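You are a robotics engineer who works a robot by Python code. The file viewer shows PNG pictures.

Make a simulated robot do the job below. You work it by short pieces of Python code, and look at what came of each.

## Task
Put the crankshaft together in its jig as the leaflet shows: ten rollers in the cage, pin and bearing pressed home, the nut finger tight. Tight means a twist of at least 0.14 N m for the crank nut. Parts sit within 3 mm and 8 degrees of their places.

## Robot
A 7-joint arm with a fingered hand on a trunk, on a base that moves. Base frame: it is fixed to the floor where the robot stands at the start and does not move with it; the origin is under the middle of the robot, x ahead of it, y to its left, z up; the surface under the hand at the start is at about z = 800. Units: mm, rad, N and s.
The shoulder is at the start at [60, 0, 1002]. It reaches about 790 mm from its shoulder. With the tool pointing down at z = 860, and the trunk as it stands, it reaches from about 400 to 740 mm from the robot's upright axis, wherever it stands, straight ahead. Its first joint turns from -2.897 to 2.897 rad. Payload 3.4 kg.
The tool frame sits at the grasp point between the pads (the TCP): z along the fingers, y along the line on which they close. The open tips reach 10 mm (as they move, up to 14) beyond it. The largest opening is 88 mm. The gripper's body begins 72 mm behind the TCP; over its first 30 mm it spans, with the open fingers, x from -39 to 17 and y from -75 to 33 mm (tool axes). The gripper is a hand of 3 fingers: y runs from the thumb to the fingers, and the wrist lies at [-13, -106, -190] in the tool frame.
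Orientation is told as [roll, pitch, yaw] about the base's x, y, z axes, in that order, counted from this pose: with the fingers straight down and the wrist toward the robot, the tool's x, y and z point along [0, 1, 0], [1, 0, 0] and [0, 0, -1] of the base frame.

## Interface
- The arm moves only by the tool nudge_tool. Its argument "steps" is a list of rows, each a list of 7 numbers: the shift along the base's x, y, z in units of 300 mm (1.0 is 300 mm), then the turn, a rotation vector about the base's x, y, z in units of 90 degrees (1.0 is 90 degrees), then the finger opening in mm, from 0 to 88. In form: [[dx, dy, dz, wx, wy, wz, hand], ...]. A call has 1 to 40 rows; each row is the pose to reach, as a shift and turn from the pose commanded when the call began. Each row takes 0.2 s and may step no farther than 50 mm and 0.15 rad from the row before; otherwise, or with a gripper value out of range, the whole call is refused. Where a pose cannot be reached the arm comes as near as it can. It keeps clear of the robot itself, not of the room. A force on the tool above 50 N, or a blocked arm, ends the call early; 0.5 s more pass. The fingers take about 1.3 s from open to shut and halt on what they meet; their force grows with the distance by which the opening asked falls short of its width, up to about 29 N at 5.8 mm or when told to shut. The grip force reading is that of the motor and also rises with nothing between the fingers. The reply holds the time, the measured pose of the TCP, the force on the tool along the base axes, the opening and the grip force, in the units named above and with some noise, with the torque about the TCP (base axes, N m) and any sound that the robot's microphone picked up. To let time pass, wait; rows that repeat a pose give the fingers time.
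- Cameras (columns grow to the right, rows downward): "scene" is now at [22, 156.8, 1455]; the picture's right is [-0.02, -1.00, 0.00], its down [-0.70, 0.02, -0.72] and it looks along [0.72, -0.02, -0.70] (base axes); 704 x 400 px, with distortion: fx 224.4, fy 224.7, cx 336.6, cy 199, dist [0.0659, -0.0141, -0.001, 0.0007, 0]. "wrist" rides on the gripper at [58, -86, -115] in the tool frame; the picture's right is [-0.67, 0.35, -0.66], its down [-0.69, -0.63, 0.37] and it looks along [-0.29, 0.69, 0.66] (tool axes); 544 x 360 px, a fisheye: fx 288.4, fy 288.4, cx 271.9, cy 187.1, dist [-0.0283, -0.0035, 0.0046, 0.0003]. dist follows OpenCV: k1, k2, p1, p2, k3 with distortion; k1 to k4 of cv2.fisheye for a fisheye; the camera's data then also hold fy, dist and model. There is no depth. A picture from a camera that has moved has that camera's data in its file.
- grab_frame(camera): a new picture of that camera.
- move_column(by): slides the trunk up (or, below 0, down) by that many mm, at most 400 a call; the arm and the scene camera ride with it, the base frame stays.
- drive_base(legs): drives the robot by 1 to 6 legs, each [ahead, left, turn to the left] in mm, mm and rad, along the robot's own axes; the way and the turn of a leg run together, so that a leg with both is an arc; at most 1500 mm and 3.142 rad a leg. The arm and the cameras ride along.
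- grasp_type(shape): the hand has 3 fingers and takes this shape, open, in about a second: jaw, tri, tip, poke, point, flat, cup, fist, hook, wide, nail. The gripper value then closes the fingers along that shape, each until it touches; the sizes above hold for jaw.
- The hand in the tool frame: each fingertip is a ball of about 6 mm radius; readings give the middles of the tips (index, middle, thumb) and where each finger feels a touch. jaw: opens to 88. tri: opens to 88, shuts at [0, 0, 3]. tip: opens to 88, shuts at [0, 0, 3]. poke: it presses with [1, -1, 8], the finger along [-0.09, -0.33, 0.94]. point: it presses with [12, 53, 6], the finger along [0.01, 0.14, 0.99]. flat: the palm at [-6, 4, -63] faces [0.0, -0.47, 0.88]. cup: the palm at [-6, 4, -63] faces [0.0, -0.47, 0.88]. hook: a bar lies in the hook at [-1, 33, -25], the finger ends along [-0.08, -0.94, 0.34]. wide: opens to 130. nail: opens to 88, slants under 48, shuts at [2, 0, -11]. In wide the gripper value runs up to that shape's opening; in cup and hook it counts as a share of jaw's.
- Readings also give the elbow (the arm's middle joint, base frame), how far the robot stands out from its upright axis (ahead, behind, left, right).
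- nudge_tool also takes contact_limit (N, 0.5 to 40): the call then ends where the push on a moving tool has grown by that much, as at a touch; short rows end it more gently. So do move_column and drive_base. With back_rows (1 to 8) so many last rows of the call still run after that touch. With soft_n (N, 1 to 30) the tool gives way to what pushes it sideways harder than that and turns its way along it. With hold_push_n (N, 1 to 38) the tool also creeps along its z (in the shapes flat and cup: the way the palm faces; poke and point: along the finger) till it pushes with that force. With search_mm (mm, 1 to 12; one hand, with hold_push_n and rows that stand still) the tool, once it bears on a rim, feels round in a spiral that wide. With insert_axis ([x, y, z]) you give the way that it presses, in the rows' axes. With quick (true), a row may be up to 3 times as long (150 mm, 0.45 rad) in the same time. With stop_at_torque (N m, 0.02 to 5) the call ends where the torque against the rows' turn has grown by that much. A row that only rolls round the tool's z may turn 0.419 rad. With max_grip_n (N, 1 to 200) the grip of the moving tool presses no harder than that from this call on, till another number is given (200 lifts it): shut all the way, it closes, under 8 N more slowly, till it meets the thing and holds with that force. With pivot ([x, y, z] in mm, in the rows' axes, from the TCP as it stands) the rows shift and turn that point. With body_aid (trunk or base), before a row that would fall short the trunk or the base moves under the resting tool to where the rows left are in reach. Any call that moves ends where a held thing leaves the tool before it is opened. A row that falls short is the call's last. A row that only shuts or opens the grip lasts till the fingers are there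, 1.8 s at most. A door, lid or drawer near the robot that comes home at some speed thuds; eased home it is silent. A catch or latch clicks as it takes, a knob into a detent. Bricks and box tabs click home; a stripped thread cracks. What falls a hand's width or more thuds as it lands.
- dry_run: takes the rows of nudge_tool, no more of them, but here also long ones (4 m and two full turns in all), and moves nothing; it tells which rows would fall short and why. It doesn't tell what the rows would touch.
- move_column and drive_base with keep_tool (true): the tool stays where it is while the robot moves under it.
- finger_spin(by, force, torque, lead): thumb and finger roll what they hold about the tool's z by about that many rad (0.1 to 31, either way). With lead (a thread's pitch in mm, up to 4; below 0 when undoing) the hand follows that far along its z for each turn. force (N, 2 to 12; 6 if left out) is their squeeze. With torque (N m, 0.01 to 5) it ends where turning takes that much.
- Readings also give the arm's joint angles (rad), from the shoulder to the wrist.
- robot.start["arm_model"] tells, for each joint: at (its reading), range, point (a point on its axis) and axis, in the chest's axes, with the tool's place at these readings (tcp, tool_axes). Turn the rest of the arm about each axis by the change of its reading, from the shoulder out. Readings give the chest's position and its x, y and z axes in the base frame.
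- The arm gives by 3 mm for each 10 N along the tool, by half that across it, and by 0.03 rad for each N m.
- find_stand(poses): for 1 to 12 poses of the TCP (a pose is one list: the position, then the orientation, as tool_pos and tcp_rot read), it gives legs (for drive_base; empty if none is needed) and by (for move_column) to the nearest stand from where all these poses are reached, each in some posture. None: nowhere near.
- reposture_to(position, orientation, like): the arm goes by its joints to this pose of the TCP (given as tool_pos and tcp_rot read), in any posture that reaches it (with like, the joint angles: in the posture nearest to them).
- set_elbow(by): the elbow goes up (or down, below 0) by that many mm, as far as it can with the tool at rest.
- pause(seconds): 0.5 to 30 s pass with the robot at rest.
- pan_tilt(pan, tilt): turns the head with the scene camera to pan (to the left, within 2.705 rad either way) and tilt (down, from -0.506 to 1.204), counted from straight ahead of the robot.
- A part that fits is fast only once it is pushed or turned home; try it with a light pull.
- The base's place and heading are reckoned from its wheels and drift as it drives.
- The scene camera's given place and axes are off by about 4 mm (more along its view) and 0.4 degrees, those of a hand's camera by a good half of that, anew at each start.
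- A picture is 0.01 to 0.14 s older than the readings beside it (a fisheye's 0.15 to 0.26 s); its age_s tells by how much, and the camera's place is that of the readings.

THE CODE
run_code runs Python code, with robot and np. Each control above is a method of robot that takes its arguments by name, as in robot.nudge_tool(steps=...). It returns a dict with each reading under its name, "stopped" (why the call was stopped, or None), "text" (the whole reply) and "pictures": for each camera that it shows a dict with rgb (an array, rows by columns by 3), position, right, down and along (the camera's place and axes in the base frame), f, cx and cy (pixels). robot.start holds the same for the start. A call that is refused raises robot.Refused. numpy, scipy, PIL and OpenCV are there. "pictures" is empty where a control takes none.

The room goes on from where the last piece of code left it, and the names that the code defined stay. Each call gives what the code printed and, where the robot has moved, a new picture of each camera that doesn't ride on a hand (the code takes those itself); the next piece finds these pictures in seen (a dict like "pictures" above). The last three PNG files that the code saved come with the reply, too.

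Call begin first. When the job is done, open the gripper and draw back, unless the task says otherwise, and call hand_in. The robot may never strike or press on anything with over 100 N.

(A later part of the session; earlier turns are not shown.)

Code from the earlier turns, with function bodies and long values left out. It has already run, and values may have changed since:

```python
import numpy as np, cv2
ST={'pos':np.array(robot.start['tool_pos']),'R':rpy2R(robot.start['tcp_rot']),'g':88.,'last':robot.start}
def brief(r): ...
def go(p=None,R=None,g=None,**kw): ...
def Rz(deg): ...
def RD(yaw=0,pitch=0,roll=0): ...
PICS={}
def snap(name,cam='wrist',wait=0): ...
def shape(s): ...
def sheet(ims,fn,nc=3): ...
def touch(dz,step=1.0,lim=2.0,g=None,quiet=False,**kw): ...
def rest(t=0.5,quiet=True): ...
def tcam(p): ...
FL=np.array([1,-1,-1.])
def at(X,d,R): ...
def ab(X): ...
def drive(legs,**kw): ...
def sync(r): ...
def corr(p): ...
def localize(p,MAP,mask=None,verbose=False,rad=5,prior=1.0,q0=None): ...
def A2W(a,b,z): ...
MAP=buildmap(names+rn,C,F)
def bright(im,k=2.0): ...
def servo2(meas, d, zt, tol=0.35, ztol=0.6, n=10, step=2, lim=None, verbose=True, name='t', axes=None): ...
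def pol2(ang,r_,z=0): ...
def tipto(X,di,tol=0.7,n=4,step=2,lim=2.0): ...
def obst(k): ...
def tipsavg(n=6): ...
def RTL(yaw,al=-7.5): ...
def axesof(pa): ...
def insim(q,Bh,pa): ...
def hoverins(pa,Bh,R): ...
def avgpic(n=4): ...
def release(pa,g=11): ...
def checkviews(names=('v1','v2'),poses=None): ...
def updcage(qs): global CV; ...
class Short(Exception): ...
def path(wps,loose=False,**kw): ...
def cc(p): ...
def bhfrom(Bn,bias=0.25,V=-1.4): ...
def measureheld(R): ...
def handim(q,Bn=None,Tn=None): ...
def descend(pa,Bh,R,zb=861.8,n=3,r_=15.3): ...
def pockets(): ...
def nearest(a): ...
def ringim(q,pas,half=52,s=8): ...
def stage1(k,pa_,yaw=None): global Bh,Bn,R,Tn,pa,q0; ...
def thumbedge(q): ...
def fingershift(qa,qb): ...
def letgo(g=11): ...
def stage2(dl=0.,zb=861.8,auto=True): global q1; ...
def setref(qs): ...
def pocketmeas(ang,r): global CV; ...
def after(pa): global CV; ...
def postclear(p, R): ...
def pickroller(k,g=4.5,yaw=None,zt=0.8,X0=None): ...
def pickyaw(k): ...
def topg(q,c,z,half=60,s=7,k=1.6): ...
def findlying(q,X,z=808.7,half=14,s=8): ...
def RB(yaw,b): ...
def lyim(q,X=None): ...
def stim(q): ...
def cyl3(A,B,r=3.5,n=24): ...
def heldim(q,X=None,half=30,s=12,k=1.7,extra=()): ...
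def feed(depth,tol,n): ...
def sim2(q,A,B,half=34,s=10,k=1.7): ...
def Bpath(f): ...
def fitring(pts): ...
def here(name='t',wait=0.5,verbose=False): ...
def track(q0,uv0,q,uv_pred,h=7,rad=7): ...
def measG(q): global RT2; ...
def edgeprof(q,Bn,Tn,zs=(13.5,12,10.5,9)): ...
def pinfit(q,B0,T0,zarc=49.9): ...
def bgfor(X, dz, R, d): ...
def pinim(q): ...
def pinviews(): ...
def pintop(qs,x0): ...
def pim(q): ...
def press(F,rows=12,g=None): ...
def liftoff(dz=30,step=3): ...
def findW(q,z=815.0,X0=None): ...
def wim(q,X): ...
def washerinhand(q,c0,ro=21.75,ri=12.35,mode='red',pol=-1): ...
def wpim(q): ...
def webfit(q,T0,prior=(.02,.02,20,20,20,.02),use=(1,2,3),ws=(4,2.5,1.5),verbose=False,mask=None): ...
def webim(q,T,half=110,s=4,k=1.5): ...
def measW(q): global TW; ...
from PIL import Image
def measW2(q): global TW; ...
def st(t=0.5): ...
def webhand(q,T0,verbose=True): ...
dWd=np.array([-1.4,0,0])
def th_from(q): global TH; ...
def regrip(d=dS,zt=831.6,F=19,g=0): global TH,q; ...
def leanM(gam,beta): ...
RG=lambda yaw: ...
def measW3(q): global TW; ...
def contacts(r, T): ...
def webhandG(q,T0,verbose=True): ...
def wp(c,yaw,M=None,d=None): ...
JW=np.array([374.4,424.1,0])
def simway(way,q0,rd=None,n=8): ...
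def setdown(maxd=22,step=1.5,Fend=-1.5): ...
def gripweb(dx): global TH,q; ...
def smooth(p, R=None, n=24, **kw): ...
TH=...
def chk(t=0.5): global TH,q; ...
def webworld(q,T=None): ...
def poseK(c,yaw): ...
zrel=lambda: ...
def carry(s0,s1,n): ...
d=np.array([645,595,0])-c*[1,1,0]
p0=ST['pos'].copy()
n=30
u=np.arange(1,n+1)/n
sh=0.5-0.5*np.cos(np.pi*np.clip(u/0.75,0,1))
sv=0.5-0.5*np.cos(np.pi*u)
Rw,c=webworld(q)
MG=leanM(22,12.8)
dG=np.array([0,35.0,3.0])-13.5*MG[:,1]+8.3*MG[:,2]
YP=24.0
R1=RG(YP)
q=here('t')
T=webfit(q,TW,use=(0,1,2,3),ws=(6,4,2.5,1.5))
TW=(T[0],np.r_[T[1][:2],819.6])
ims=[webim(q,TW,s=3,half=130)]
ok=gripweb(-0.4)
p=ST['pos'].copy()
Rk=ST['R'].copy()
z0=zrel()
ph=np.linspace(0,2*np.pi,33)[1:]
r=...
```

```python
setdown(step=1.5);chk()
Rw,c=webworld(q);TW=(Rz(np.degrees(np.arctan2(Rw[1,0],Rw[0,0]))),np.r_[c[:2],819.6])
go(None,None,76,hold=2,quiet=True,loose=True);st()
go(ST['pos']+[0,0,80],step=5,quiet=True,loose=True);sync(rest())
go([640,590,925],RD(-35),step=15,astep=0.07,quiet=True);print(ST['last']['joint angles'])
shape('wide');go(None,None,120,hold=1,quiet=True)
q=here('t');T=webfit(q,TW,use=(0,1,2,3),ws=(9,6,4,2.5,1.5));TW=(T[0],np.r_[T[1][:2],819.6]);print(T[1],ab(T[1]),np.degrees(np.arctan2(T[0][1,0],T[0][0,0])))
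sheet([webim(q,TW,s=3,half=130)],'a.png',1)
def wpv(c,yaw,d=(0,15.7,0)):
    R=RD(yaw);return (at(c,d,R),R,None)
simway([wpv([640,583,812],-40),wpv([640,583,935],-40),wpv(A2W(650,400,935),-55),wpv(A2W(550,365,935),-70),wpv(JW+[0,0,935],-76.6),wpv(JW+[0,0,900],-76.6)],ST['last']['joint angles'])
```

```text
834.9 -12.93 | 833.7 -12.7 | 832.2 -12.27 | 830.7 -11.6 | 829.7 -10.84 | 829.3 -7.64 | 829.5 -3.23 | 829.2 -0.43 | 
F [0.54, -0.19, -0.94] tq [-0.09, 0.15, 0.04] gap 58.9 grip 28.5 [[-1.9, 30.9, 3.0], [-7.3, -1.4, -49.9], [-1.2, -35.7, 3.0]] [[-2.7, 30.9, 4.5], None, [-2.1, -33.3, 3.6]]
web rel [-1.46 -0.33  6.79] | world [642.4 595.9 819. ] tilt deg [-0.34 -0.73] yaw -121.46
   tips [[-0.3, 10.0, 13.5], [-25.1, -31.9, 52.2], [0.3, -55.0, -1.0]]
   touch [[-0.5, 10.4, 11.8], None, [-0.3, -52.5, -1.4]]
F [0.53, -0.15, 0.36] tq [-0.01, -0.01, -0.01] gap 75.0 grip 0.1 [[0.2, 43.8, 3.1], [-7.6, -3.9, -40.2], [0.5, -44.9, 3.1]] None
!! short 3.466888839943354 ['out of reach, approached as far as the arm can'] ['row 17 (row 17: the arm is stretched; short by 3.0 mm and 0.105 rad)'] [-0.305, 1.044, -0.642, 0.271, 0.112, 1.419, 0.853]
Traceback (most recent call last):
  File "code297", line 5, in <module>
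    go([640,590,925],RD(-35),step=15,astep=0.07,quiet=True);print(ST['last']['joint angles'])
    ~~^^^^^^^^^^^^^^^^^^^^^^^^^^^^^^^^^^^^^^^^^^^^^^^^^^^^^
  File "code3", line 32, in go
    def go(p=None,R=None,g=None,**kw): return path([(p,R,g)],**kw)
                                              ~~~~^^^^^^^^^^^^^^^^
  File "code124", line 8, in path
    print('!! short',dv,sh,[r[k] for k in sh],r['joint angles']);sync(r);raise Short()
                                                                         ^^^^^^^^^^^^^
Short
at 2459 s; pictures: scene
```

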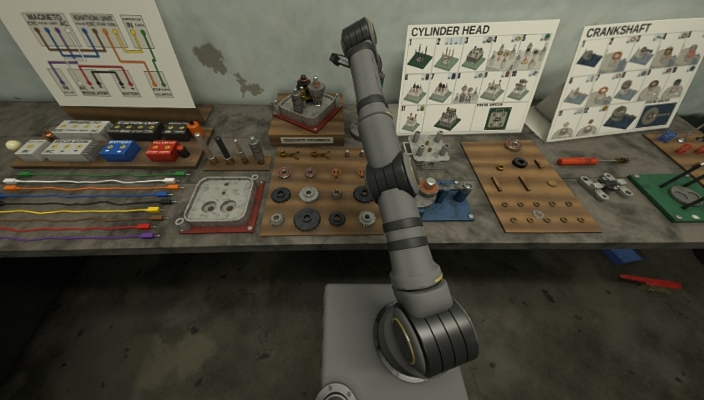

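```python
go(ST['pos']+[-50,-10,15],None,step=10,quiet=True);go(None,RD(-35),astep=0.04,quiet=True)
r=robot.move_column(by=130,keep_tool=True);brief(r);sync(r)
drive([[45,0,0]],keep_tool=True);print(ST['last']['joint angles'],ST['last']['chest position'])
go([640,590,915],RD(-35),step=15,astep=0.07,quiet=True);print(ST['last']['joint angles'])
shape('wide');go(None,None,120,hold=1,quiet=True)
q=here('t');T=webfit(q,TW,use=(0,1,2,3),ws=(12,9,6,4,2.5,1.5));TW=(T[0],np.r_[T[1][:2],819.6]);print(T[1],ab(T[1]),np.degrees(np.arctan2(T[0][1,0],T[0][0,0])))
sheet([webim(q,TW,s=3,half=130)],'a.png',1)
def wpv(c,yaw,d=(0,15.7,0)):
    R=RD(yaw);return (at(c,d,R),R,None)
simway([wpv([640,583,812],-40),wpv([640,583,935],-40),wpv(A2W(650,400,935),-55),wpv(A2W(550,365,935),-70),wpv(JW+[0,0,935],-76.6),wpv(JW+[0,0,900],-76.6)],ST['last']['joint angles'])
```

```text
stopped=None | clock=2464.1 | tool_pos=[586.2, 581.7, 938.4] | tcp_rot=[-0.001, -0.002, -0.611] | ft_force=[-0.6, 0.2, 1.0] | ft_torque=[0.04, 0.04, 0.01] | finger_gap=75.0 | grip_force=0.1 
stopped=None | clock=2465.7 | tool_pos=[585.2, 582.2, 939.0] | tcp_rot=[0.001, -0.004, -0.611] | ft_force=[-0.1, 0.2, -0.6] | ft_torque=[0.02, -0.03, 0.0] | finger_gap=75.0 | grip_force=0.1 
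base a,b,h [128.625 383.325  12.601]
[-0.864, 0.611, -0.805, 1.515, -0.173, 0.838, 1.159] [40.4, 404.6, 1009.3]
[-0.658, 0.836, -0.702, 1.196, -0.07, 0.899, 1.096]
[642.318 595.05  819.609] [756.655 440.602 819.609] -121.80799112216813
[-0.71  1.01 -0.71  1.29 -0.04  0.75  1.3 ] 0.0 max dq 0.04
[-0.71  0.81 -0.75  1.19 -0.08  0.99  1.17] 0.0 max dq 0.04
[-1.03  0.58 -0.95  1.66 -0.21  1.    1.48] 0.0 max dq 0.07
[-1.39  0.33 -1.22  2.01 -0.39  1.09  1.82] 0.01 max dq 0.05
[-1.42 -0.37 -1.04  2.34 -0.9   1.45  2.35] 0.01 max dq 0.16
[-1.49 -0.24 -1.16  2.39 -0.87  1.27  2.37] 0.0 max dq 0.02
at 2470 s; pictures: scene, a.png
```

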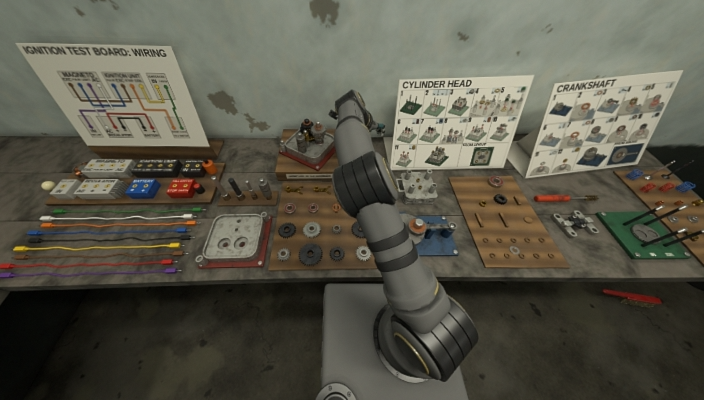

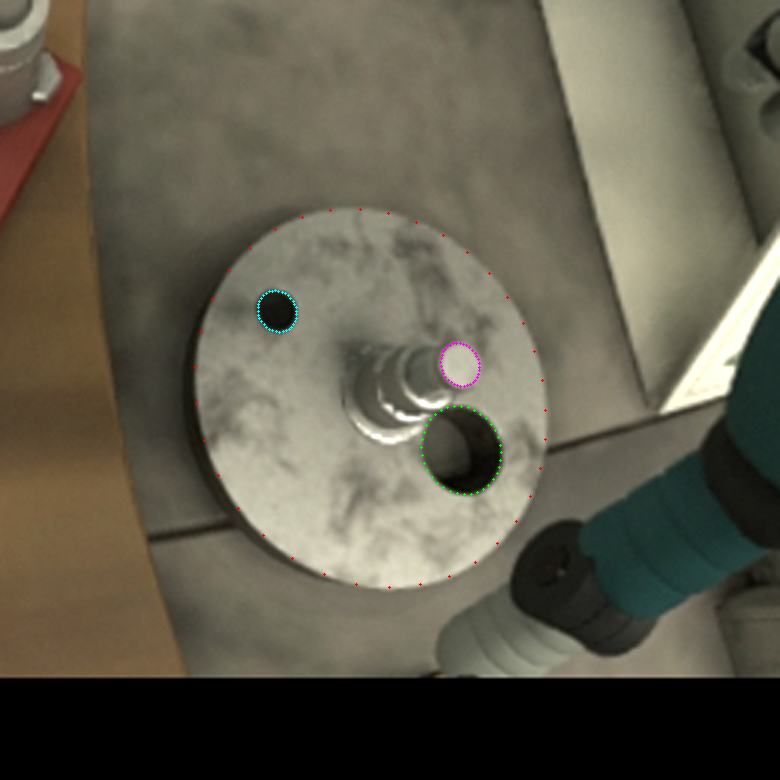

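```python
go(np.r_[at(TW[1],dWd,RD(-25))[:2],880],RD(-25),120,step=10,astep=0.06,quiet=True)
q,X,e,ok=servo2(measW2,dWd,835,tol=1.2,ztol=1.5,n=3,step=5,lim=3)
if ok:q,X,e,ok=servo2(measW2,dWd,811,tol=1.2,ztol=1.0,n=3,step=3,lim=3)
if ok:
    go(None,None,80,hold=2,max_grip_n=20,quiet=True);st()
    p=ST['pos'].copy();c0=p+ST['R']@dWd
    wps=[(c0+Rz(a)@(p-c0),RD(-25+a),None) for a in np.linspace(0,80,33)[1:]]
    r=path(wps,quiet=True,loose=True);st();print(r['joint angles'])
    q=here('t');T=webfit(q,(Rz(80)@TW[0],TW[1]),use=(0,1,2),ws=(9,6,4,2.5,1.5));TW=(T[0],np.r_[T[1][:2],819.6]);print(T[1],ab(T[1]),np.degrees(np.arctan2(T[0][1,0],T[0][0,0])))
sheet([webim(q,TW,s=3,half=130)],'a.png',1)
```

```text
err [ -0.84   0.9  -44.49];  err [-0.15 -1.24 -0.69];  err [-0.3  -0.97 -0.24]; ok
  err [ -0.28  -0.98 -24.29];  err [-0.27  2.    0.41];  err [ 0.34 -0.7   0.2 ]; ok
F [1.83, -0.96, 2.68] tq [-0.04, -0.13, -0.01] gap 99.2 grip 20.1 [[4.7, 55.9, -0.6], [-8.9, 54.7, 1.2], [0.4, -56.8, -1.8]] [[6.8, 52.1, -6.8], [-8.7, 51.7, 1.2], [0.0, -51.9, -7.4]]
F [-0.27, 0.14, 4.26] tq [0.01, 0.03, -0.25] gap 97.6 grip 20.4 [[5.8, 55.3, -1.1], [-8.7, 53.6, 0.7], [-0.4, -56.4, -1.8]] [[6.2, 50.6, -6.8], [-8.2, 50.9, 1.3], [-0.3, -52.3, -7.0]]
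[0.499, 1.031, 0.749, 1.285, -0.23, 0.543, -0.757]
[641.652 593.311 819.603] [755.626 439.05  819.603] -43.03891738358526
at 2490 s; pictures: scene, a.png
```

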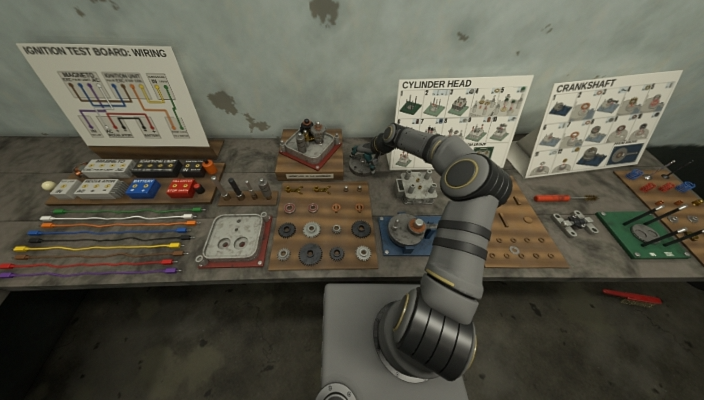

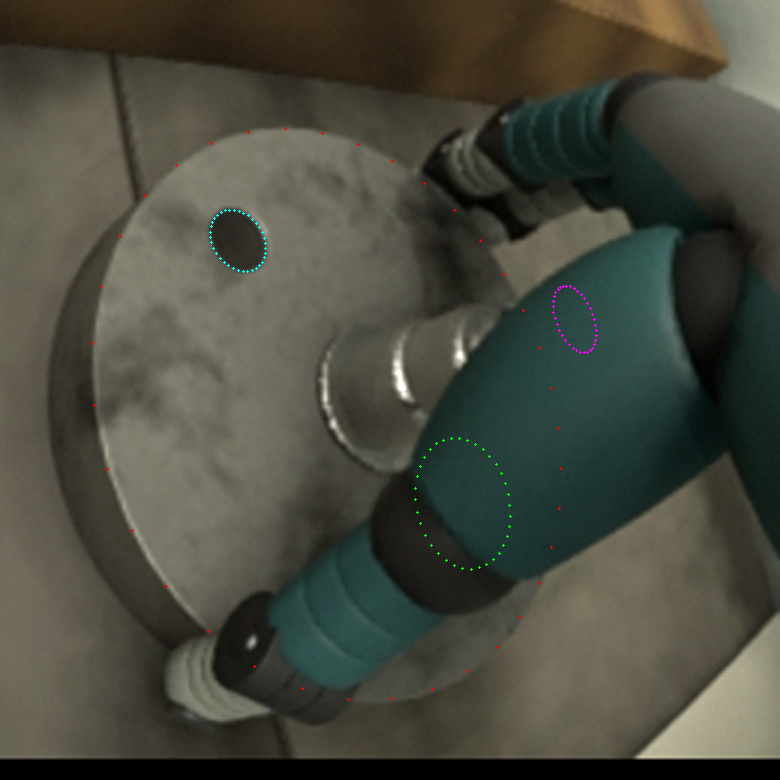

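```python
r=go(ST['pos']+[-4,-15,0],step=1.5,quiet=True,loose=True)
go(ST['pos']+[0,0,1],None,None,quiet=True,loose=True)
go(None,None,118,hold=2,max_grip_n=200,quiet=True,loose=True);st()
go(ST['pos']+[0,0,85],step=6,quiet=True,loose=True);sync(rest())
shape('tri');go(None,None,75,hold=1,quiet=True)
MG=leanM(0,2.5);dG=np.array([0,43.5,3.0])-26.9*MG[:,1]-7.5*MG[:,2];print(dG)
TW=(TW[0],TW[1]+[-4,-15,0]);R1=RG(-43)
go(at(TW[1]+[0,0,75],dG,R1),R1,step=10,astep=0.07,quiet=True);r=st();print(r['joint angles'])
q=here('t');T=webfit(q,TW,use=(0,1,2,3),ws=(9,6,4,2.5,1.5));TW=(T[0],np.r_[T[1][:2],819.6]);print(T[1],ab(T[1]),np.degrees(np.arctan2(T[0][1,0],T[0][0,0])))
p1=at(TW[1],dG,R1);print('cam',p1+R1@[58,-86,-115],ab(p1+R1@[58,-86,-115]))
sheet([webim(q,TW,s=3,half=130)],'a.png',1);Image.fromarray(bright(q['rgb'],1.3)).resize((1088,720),Image.LANCZOS).save('b.png')
```

```text
F [0.31, 0.59, 0.31] tq [-0.01, -0.04, 0.04] gap 118.9 grip 0.1 [[4.7, 63.6, -6.5], [-9.4, 65.2, -7.0], [-0.3, -65.0, -8.0]] None
[ 0.    16.953 -5.666]
F [0.02, -0.08, -0.06] tq [-0.02, 0.0, -0.02] gap 74.8 grip 0.0 [[7.3, 42.8, 3.1], [-8.1, 42.7, 3.2], [0.1, -43.6, 2.0]] None
[-0.574, 0.791, -0.438, 1.265, -0.435, 0.946, 1.484]
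[638.762 583.739 819.601] [750.717 430.339 819.601] -42.44405419295284
cam [599.607 699.557 924.339] [737.77  551.909 924.339]
at 2509 s; pictures: scene, a.png, b.png
```

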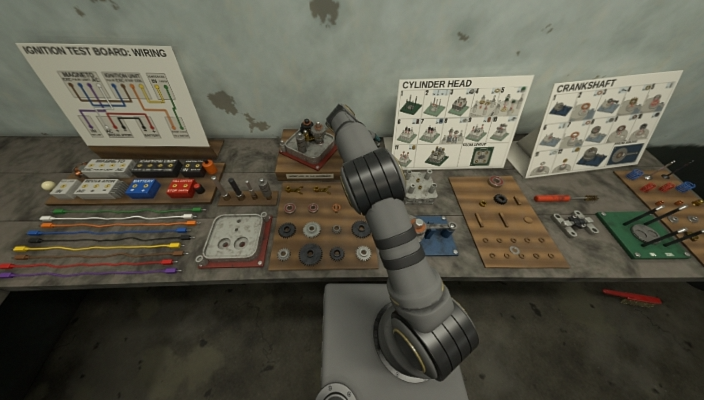

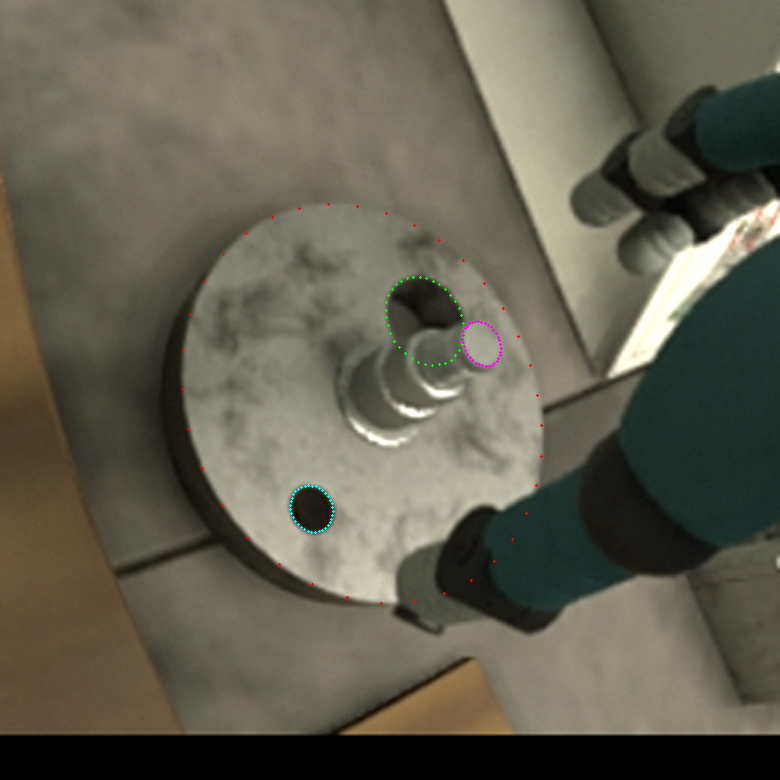

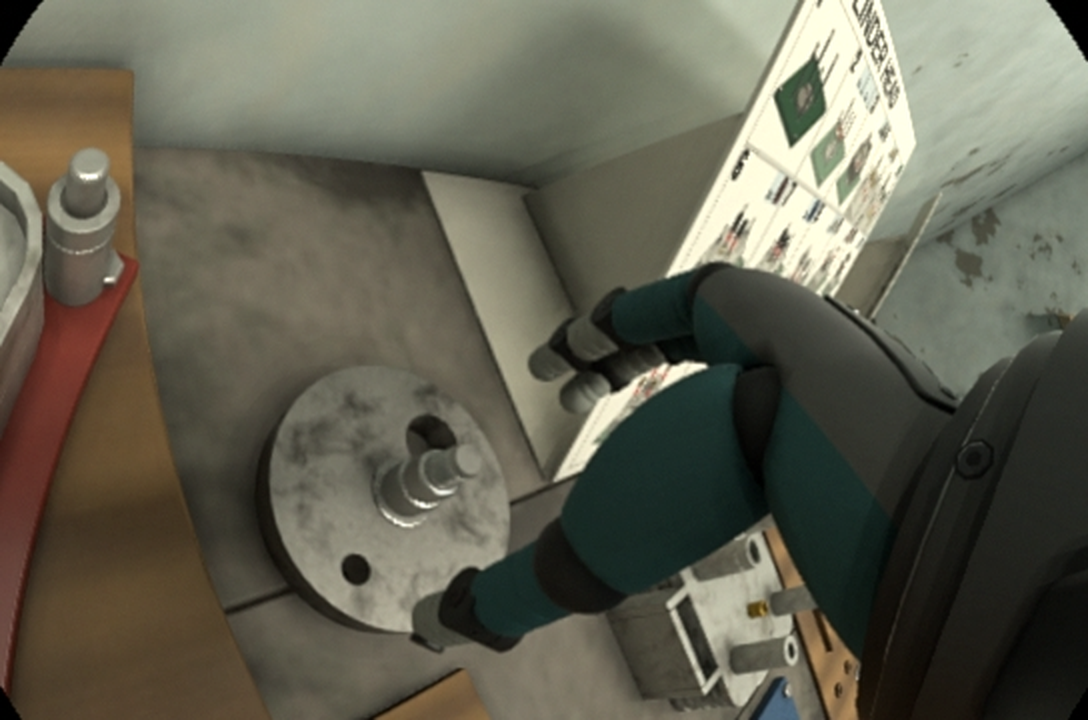

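```python
shape('jaw');go(None,None,75,hold=1,quiet=True);r=st()
yw=np.degrees(np.arctan2(TW[0][1,0],TW[0][0,0]));R1=RG(yw+1.3);go(None,R1,quiet=True)
dG=np.array([-1.4,43.2,3.0])-26.5*MG[:,1]-7.5*MG[:,2];zG=at([0,0,819.6],dG,R1)[2]
q,X,e,ok=servo2(measW3,dG,zG+45,tol=1.0,ztol=2,n=3,step=6,lim=3);ims=[webim(q,TW,s=3,half=130)]
q,X,e,ok=servo2(measW3,dG,zG+16,tol=0.6,ztol=1.0,n=5,step=3,lim=2);ims.append(webim(q,TW,s=3,half=130))
r=st();TH=webhandG(q,th_from(q));contacts(r,TH);sheet(ims,'a.png',2)
```

```text
F [0.18, 0.36, 0.32] tq [-0.02, -0.02, -0.01] gap 77.7 grip 0.0 [[5.4, 39.9, 5.3], [-8.4, 42.8, 2.9], [0.0, -43.9, 3.2]] None
  err [  0.55   5.   -32.29];  err [0.08 1.5  0.49];  err [ 0.35 -0.15 -0.08]; ok
  err [  0.34  -0.12 -29.07];  err [-0.85  0.34 -0.76];  err [ 0.36 -0.12  0.02]; ok
F [0.15, 0.15, -0.09] tq [-0.01, 0.01, -0.02] gap 77.7 grip 0.1 [[5.4, 39.9, 5.3], [-8.4, 42.8, 2.9], [0.0, -43.9, 3.2]] None
web rel [-0.02  0.43 16.05] | world [638.  583.6 819.6] tilt deg [-0.09  0.83] yaw -42.52
   tips [[6.8, 22.9, 6.1], [-7.0, 25.7, 8.6], [1.4, -60.9, 4.6]]
   touch []
at 2522 s; pictures: scene, a.png
```

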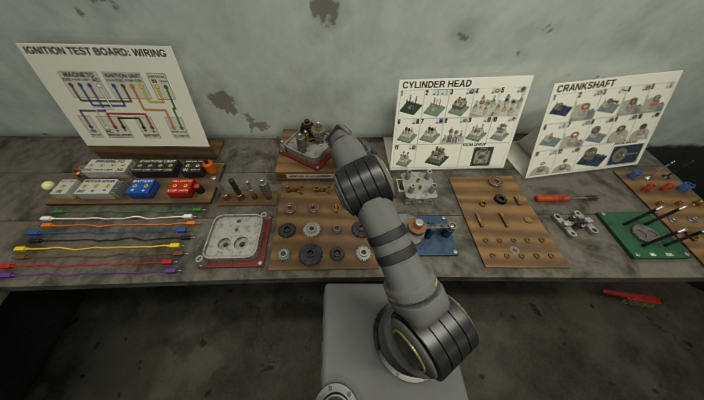

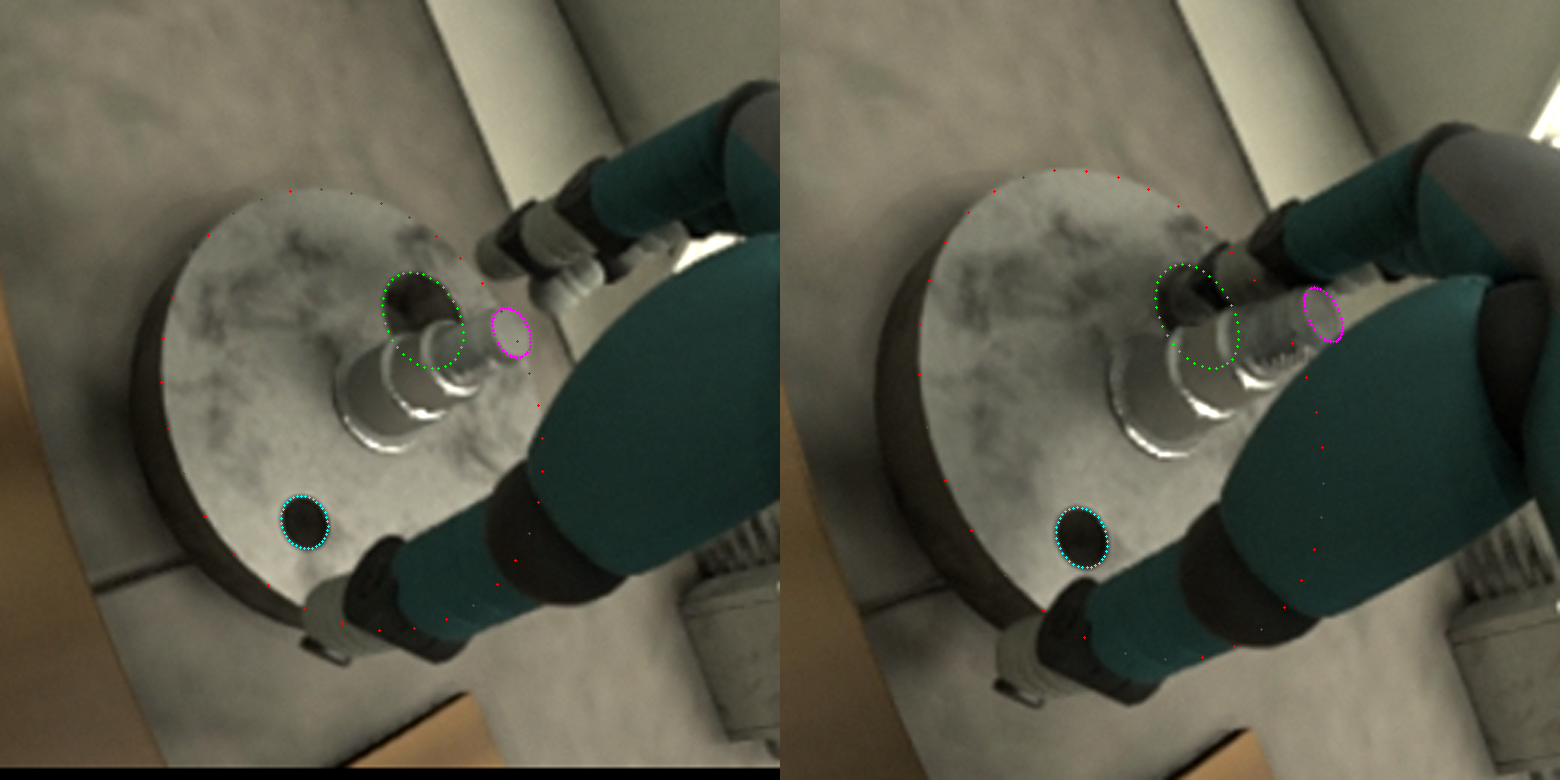

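```python
go(ST['pos']+1.2*(R1@MG[:,1]),step=1,quiet=True)
for i in range(4):
    r=touch(4,step=1,lim=5,quiet=True);r2=st();q=corr(snap('t'));X=measW3(q);TH=webhandG(q,th_from(q));contacts(r2,TH)
    if r['stopped'] or r2['mean force'][2]>6:break
sheet([webim(q,TW,s=3,half=130)],'a.png',1)
```

```text
F [0.01, 0.02, 0.35] tq [0.02, 0.0, -0.01] gap 77.7 grip 0.0 [[5.4, 39.9, 5.3], [-8.4, 42.8, 2.9], [0.0, -43.9, 3.2]] None
web rel [-0.47 -1.02 10.96] | world [637.7 584.7 819.3] tilt deg [-0.22  0.12] yaw -42.5
   tips [[7.3, 24.3, 1.0], [-6.5, 27.1, 3.5], [1.9, -59.5, -0.5]]
   touch []
F [-0.17, 0.29, 0.45] tq [0.02, -0.03, 0.0] gap 76.4 grip 0.0 [[5.6, 43.6, 3.9], [-9.3, 44.7, 2.1], [0.0, -43.9, 3.2]] [None, [-14.1, 43.0, 4.8], None]
web rel [-0.17 -0.26  8.1 ] | world [637.5 583.4 819.6] tilt deg [-0.24  0.76] yaw -42.24
   tips [[7.2, 27.2, -0.3], [-7.7, 28.2, 1.6], [1.6, -60.3, -3.4]]
   touch [None, [-12.5, 26.6, -1.2], None]
F [0.14, 0.9, 1.56] tq [-0.02, -0.02, 0.07] gap 75.5 grip 0.0 [[5.1, 42.8, 3.2], [-8.9, 42.6, 2.4], [0.0, -43.9, 3.2]] [[10.1, 43.7, 1.5], [-14.1, 47.0, 2.0], None]
web rel [-0.47 -0.21  4.73] | world [638.2 583.7 818.8] tilt deg [-0.3   0.53] yaw -42.19
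   tips [[7.0, 26.3, -3.0], [-7.0, 26.1, -2.2], [1.9, -60.3, -6.8]]
   touch [[12.0, 27.1, -1.2], [-12.2, 30.5, -1.6], None]
F [0.31, 2.71, 2.18] tq [-0.09, -0.09, 0.08] gap 75.5 grip 0.2 [[4.3, 43.1, 2.4], [-8.9, 42.6, 2.4], [0.0, -43.9, 3.2]] [[10.0, 42.9, -1.9], [-13.5, 50.6, -3.9], None]
web rel [-0.83  0.31  0.72] | world [638.3 583.  818.2] tilt deg [-0.38  0.14] yaw -42.01
   tips [[6.5, 26.1, -6.2], [-6.7, 25.6, -6.2], [2.2, -60.8, -10.8]]
   touch [[12.2, 25.7, -1.9], [-11.3, 33.3, 0.4], None]
at 2529 s; pictures: scene, a.png
```

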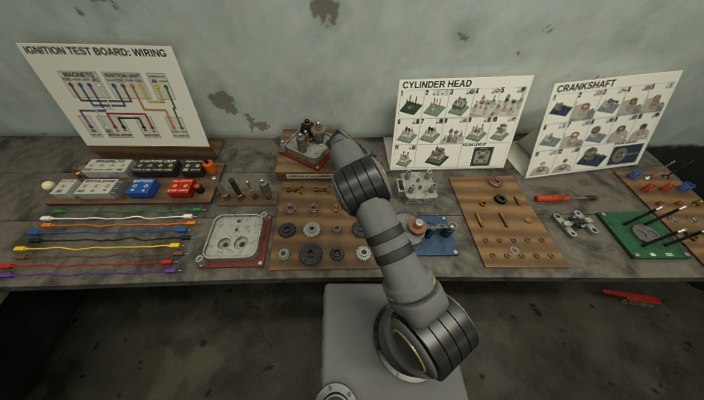

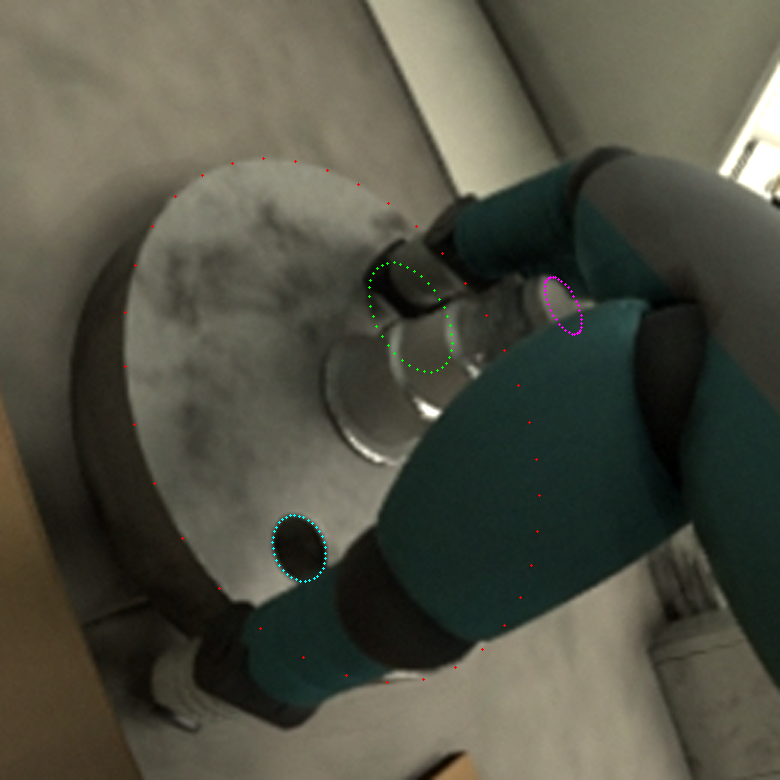

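```python
go(ST['pos']+[0,0,-1],step=1,quiet=True)
go(None,None,55,hold=2,max_grip_n=8,quiet=True);chk()
go(None,None,25,hold=3,max_grip_n=200,quiet=True);st(0.7);chk(0.7)
sheet([webim(tcam(q),TH,s=3,half=130)],'a.png',1)
```

```text
F [0.53, -0.71, 0.29] tq [-0.04, -0.01, 0.0] gap 66.9 grip 7.8 [[3.8, 38.2, 3.0], [-8.8, 39.5, 2.7], [-0.3, -39.0, 3.1]] [[7.0, 35.7, 0.5], [-11.8, 36.0, 3.4], [0.1, -35.0, 2.9]]
web rel [-0.54 -0.08 -0.52] | world [638.5 582.9 818.5] tilt deg [-0.52  0.03] yaw -41.96
   tips [[5.7, 21.6, -8.2], [-6.9, 22.9, -7.9], [1.6, -55.5, -11.7]]
   touch [[8.9, 19.0, -5.8], [-9.9, 19.4, -8.7], [2.0, -51.6, -11.3]]
F [-0.18, 0.44, 0.78] tq [0.04, 0.06, -0.06] gap 64.3 grip 29.5 [[4.3, 36.8, 3.3], [-7.7, 38.7, 2.8], [0.3, -37.4, 3.2]] [[4.8, 33.2, 3.1], [-10.9, 34.5, 2.7], [0.0, -35.0, 2.4]]
F [-0.44, 0.74, 1.19] tq [0.07, 0.02, -0.04] gap 64.3 grip 29.3 [[4.3, 36.8, 3.3], [-7.7, 38.7, 2.8], [0.3, -37.4, 3.2]] [[5.3, 33.5, 3.0], [-11.1, 35.1, 3.0], [0.8, -35.3, 3.4]]
web rel [-0.27  0.3  -0.76] | world [638.5 582.9 818.6] tilt deg [-0.54 -0.01] yaw -42.11
   tips [[6.0, 19.8, -8.8], [-6.0, 21.7, -8.3], [2.0, -54.3, -12.0]]
   touch [[7.0, 16.5, -8.7], [-9.4, 18.1, -8.6], [2.5, -52.2, -12.1]]
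at 2534 s; pictures: scene, a.png
```

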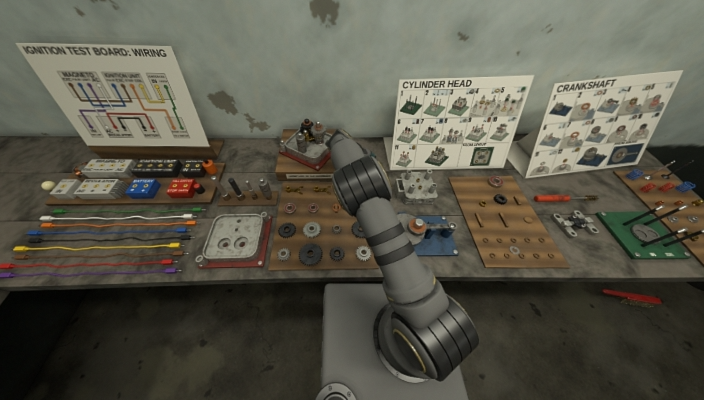

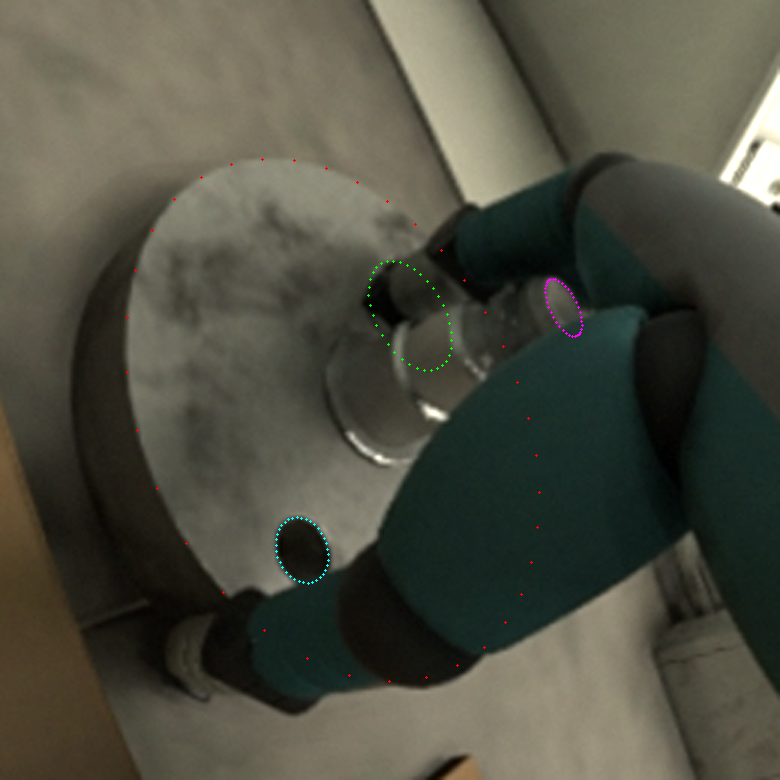

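```python
zs=zrel()
r=go(ST['pos']+[0,0,13],step=0.5,quiet=True,loose=True);chk(1.0);print('slip at lift',zrel()-zs)
p=ST['pos'].copy();Rk=ST['R'].copy();z0=zrel();cK=p+Rk@(TH[1]*FL)
for nm,n,amp,rot in(('slow vert',32,8,0),('brisk vert',10,12,0),('brisk turn',10,0,5)):
    if r['stopped'] or zrel()-z0>2:break
    ph=np.linspace(0,2*np.pi,n+1)[1:]
    r=path([(cK+Rz(rot*(1-np.cos(a)))@(p-cK)+[0,0,amp*(1-np.cos(a))],Rz(rot*(1-np.cos(a)))@Rk,None) for a in ph],quiet=True,loose=True);chk();print(nm,'slip',zrel()-z0)
sheet([webim(tcam(q),TH,s=3,half=130)],'a.png',1)
```

```text
F [-0.04, 0.03, -12.78] tq [0.17, 0.17, 0.01] gap 64.2 grip 29.2 [[4.3, 36.8, 3.3], [-9.0, 37.8, 3.2], [0.3, -37.4, 3.2]] [[5.7, 33.0, 3.3], [-11.3, 36.1, 2.8], [0.5, -35.3, 3.2]]
web rel [-0.22 -0.48 -0.45] | world [638.2 584.  832.4] tilt deg [-0.07 -0.81] yaw -42.19
   tips [[5.9, 20.6, -8.5], [-7.4, 21.6, -8.4], [1.9, -53.5, -11.7]]
   touch [[7.3, 16.8, -8.7], [-9.7, 19.9, -8.1], [2.1, -51.4, -11.6]]
slip at lift 0.31256657223086526
F [-0.22, -0.11, -12.94] tq [0.13, 0.16, 0.02] gap 64.2 grip 29.5 [[4.3, 36.8, 3.3], [-9.0, 37.8, 3.2], [0.3, -37.4, 3.2]] [[5.4, 34.8, 2.6], [-10.5, 36.4, 2.6], [0.1, -35.8, 3.0]]
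web rel [-0.3  -0.35 -0.27] | world [638.7 583.2 831.8] tilt deg [-0.31 -0.52] yaw -42.12
   tips [[6.0, 20.5, -8.4], [-7.3, 21.5, -8.2], [2.0, -53.7, -11.5]]
   touch [[7.1, 18.4, -7.7], [-8.8, 20.0, -7.7], [1.8, -52.1, -11.2]]
slow vert slip 0.17578485674070038
F [-0.06, 0.13, -13.0] tq [0.15, 0.15, -0.03] gap 64.2 grip 28.7 [[5.5, 36.5, 3.2], [-9.0, 37.8, 3.2], [0.3, -37.4, 3.2]] [[7.7, 34.7, 3.0], [-10.9, 35.6, 3.2], [0.0, -34.9, 2.9]]
web rel [-0.21  0.58  0.92] | world [638.3 583.3 829.8] tilt deg [-0.87 -0.26] yaw -41.13
   tips [[7.1, 19.2, -7.1], [-7.4, 20.5, -7.0], [1.9, -54.6, -10.3]]
   touch [[9.3, 17.4, -6.9], [-9.3, 18.3, -7.1], [1.6, -52.1, -9.9]]
brisk vert slip 1.3720492380490548
F [0.18, 0.1, -12.87] tq [0.1, 0.17, -0.01] gap 64.2 grip 29.4 [[5.5, 36.5, 3.2], [-9.0, 37.8, 3.2], [0.3, -37.4, 3.2]] [[6.9, 34.7, 2.5], [-11.1, 36.0, 3.2], [-0.4, -35.6, 2.0]]
web rel [-0.14  0.27  0.86] | world [638.7 583.4 829.8] tilt deg [-0.56 -0.78] yaw -41.09
   tips [[7.0, 19.5, -7.1], [-7.5, 20.8, -7.1], [1.8, -54.3, -10.4]]
   touch [[8.4, 17.7, -6.5], [-9.6, 19.0, -7.2], [1.1, -52.5, -9.1]]
brisk turn slip 1.3073199848061812
at 2554 s; pictures: scene, a.png
```

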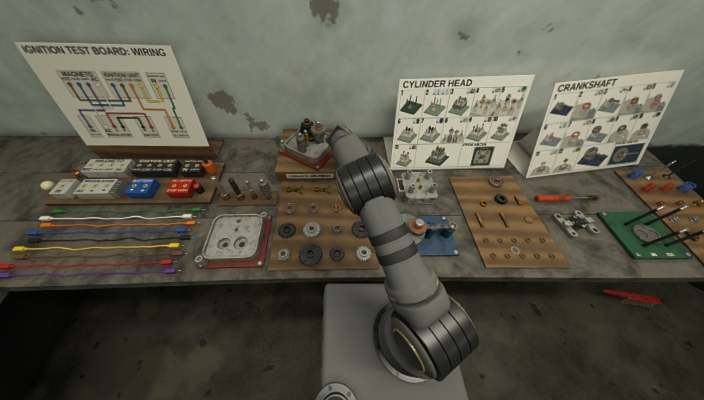

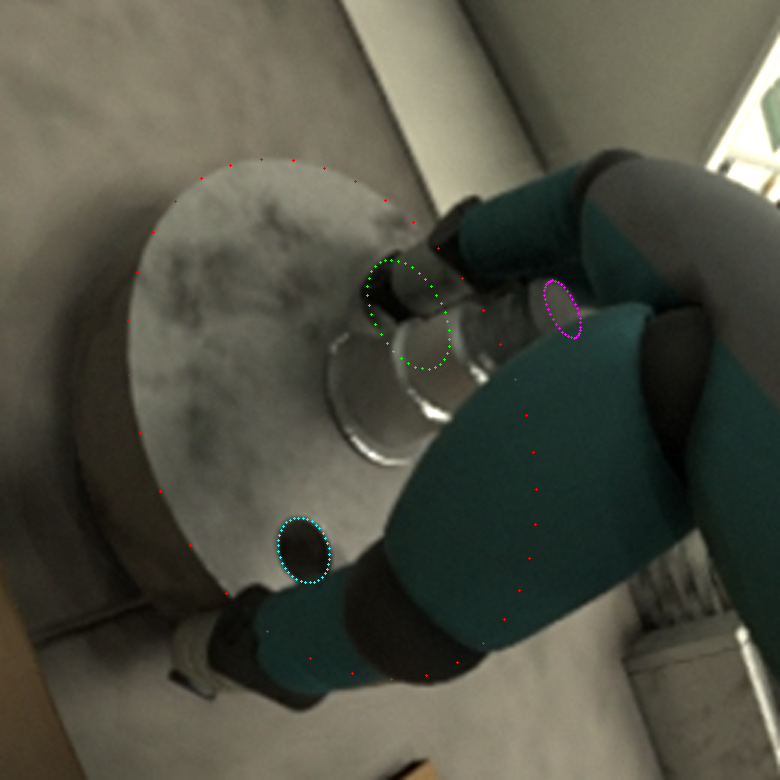

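```python
go(ST['pos']+[0,0,-5],step=1,quiet=True,loose=True);setdown(step=1.5);chk()
Rw,c=webworld(q);TW=(Rz(np.degrees(np.arctan2(Rw[1,0],Rw[0,0]))),np.r_[c[:2],819.6])
go(None,None,73,hold=2,quiet=True,loose=True);chk()
for i in range(3):
    go(ST['pos']+[0,0,4],step=1,quiet=True,loose=True);r=st();print(r['tool_pos'])
go(ST['pos']+[0,0,60],step=5,quiet=True,loose=True);sync(rest())
q=here('t');T=webfit(q,TW,use=(0,1,2,3),ws=(6,4,2.5,1.5));TW=(T[0],np.r_[T[1][:2],819.6]);print(T[1],np.degrees(np.arctan2(T[0][1,0],T[0][0,0])))
sheet([webim(q,TW,s=3,half=130)],'a.png',1)
```

```text
818.4 -12.43 | 817.8 -12.84 | 816.2 -12.84 | 813.9 -12.84 | 813.7 -10.51 | 813.6 -9.64 | 813.2 -2.31 | 812.8 0.44 | 
F [-0.5, 1.74, 0.81] tq [0.0, 0.04, -0.04] gap 64.7 grip 28.9 [[5.2, 36.8, 3.7], [-9.0, 37.8, 3.2], [0.0, -37.9, 2.6]] [[6.2, 35.4, 2.2], [-11.0, 36.3, 3.7], [-0.7, -34.7, 2.7]]
web rel [-0.33  0.32 -0.01] | world [637.6 583.4 819.1] tilt deg [-0.57  0.04] yaw -41.38
   tips [[6.9, 19.8, -8.5], [-7.3, 20.8, -7.9], [1.7, -54.9, -10.7]]
   touch [[7.9, 18.4, -7.1], [-9.3, 19.3, -8.5], [1.0, -51.7, -10.6]]
F [0.7, 1.31, 0.27] tq [-0.04, 0.01, 0.07] gap 69.3 grip 0.1 [[5.3, 41.8, 3.3], [-7.9, 42.2, 2.7], [0.3, -41.0, 2.7]] [[8.6, 38.9, -0.7], [-13.6, 42.7, 1.3], None]
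web rel [0.06 0.82 1.59] | world [637.7 582.9 818.6] tilt deg [-0.5   0.08] yaw -40.91
   tips [[6.6, 24.3, -6.3], [-6.6, 24.7, -5.6], [1.6, -58.5, -9.3]]
   touch [[9.9, 21.2, -2.4], [-12.3, 25.1, -4.2], None]
F [-0.21, 2.51, 0.1] tq [-0.04, 0.02, 0.05] gap 70.6 grip 0.1 [[5.4, 40.3, 3.4], [-8.8, 40.7, 2.6], [-0.2, -41.0, 2.9]] [[9.6, 39.2, -0.7], [-13.1, 48.0, -1.8], [-1.0, -34.8, 1.3]]
[625.6, 599.2, 812.7]
F [0.86, 0.86, -0.5] tq [-0.01, 0.03, 0.08] gap 73.0 grip 0.0 [[4.9, 40.8, 3.8], [-8.3, 42.8, 3.0], [-0.2, -41.0, 2.9]] [[8.8, 39.0, 2.3], [-12.6, 46.4, 1.0], None]
[625.9, 599.0, 817.4]
F [-0.39, -0.6, 0.23] tq [-0.04, -0.02, 0.0] gap 72.6 grip 0.0 [[4.7, 41.0, 2.8], [-9.2, 42.2, 3.3], [-0.2, -41.0, 2.9]] [[8.9, 39.2, 3.1], [-14.5, 40.4, 3.4], None]
[624.9, 599.9, 819.9]
[637.293 582.704 819.607] -41.66548235659292
at 2580 s; pictures: scene, a.png
```

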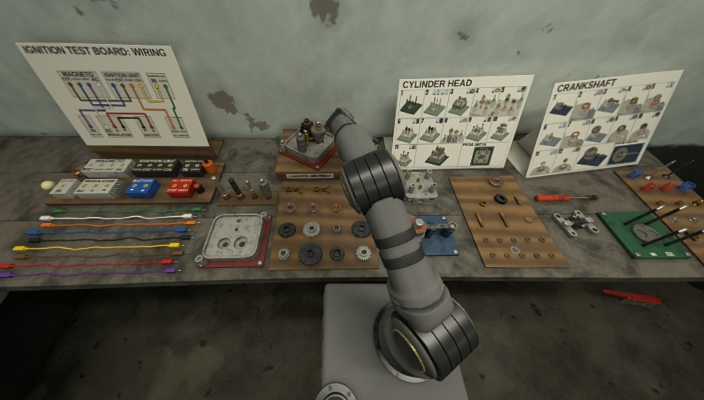

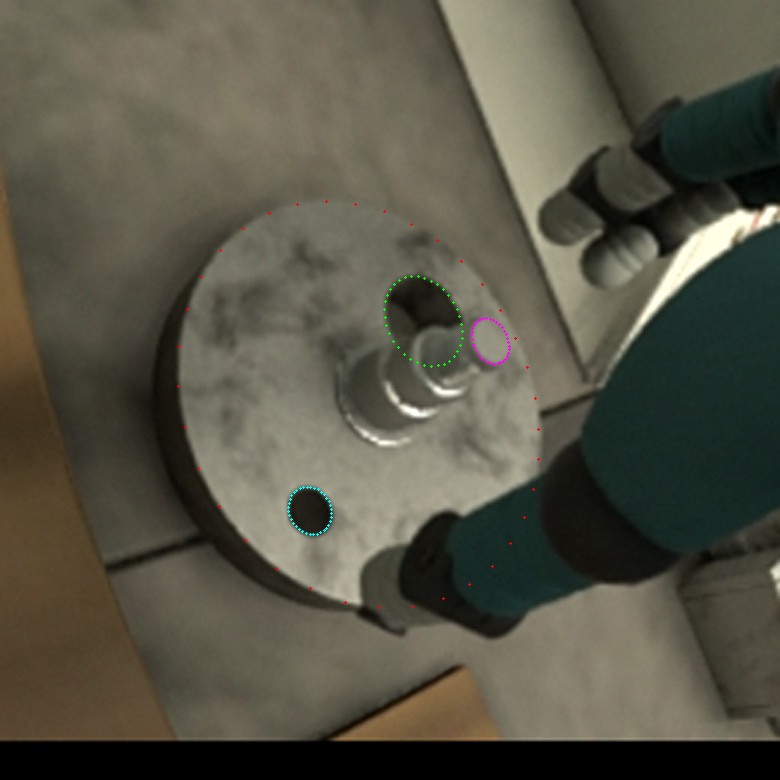

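```python
WAY=[([637,583,940],-40.4),(A2W(700,415,940),-47),(A2W(650,398,940),-54),(A2W(600,380,940),-61),(A2W(550,364,940),-67),(A2W(500,346,940),-72),(JW+[0,0,940],-75.3)]
for c,y in WAY:
    p,R,_=wp(c,y);r=go(p,R,step=8,astep=0.02,quiet=True);print(y,r['joint angles'],np.round(r['elbow']))
q=here('j0');Image.fromarray(bright(q['rgb'],1.3)).resize((1088,720),Image.LANCZOS).save('a.png')
q2=localize(PICS['j0'],MAP,rad=25,prior=0.02,verbose=True);q2=localize(PICS['j0'],MAP,rad=4,prior=0.05,verbose=True,q0=q2)
```

```text
-40.4 [-0.552, 0.717, -0.405, 1.227, -0.442, 1.014, 1.396] [ 247.  543. 1184.]
-47 [-0.648, 0.574, -0.466, 1.464, -0.492, 1.018, 1.548] [ 217.  532. 1209.]
-54 [-0.737, 0.447, -0.52, 1.662, -0.546, 1.049, 1.705] [ 193.  522. 1234.]
-61 [-0.803, 0.309, -0.56, 1.848, -0.599, 1.094, 1.85] [ 169.  498. 1249.]
-67 [-0.857, 0.159, -0.576, 2.026, -0.665, 1.155, 2.002] [ 148.  470. 1266.]
-72 [-0.878, -0.019, -0.564, 2.197, -0.728, 1.236, 2.136] [ 127.  431. 1270.]
-75.3 [-0.867, -0.169, -0.532, 2.337, -0.768, 1.304, 2.231] [ 108.  394. 1269.]
loc 100 [-0.982  2.984 -1.367  1.038 -0.96   0.878] 0.73
loc 106 [ 0.769 -0.463 -0.019 -0.173 -0.17  -0.04 ] 0.32
at 2594 s; pictures: scene, a.png
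```

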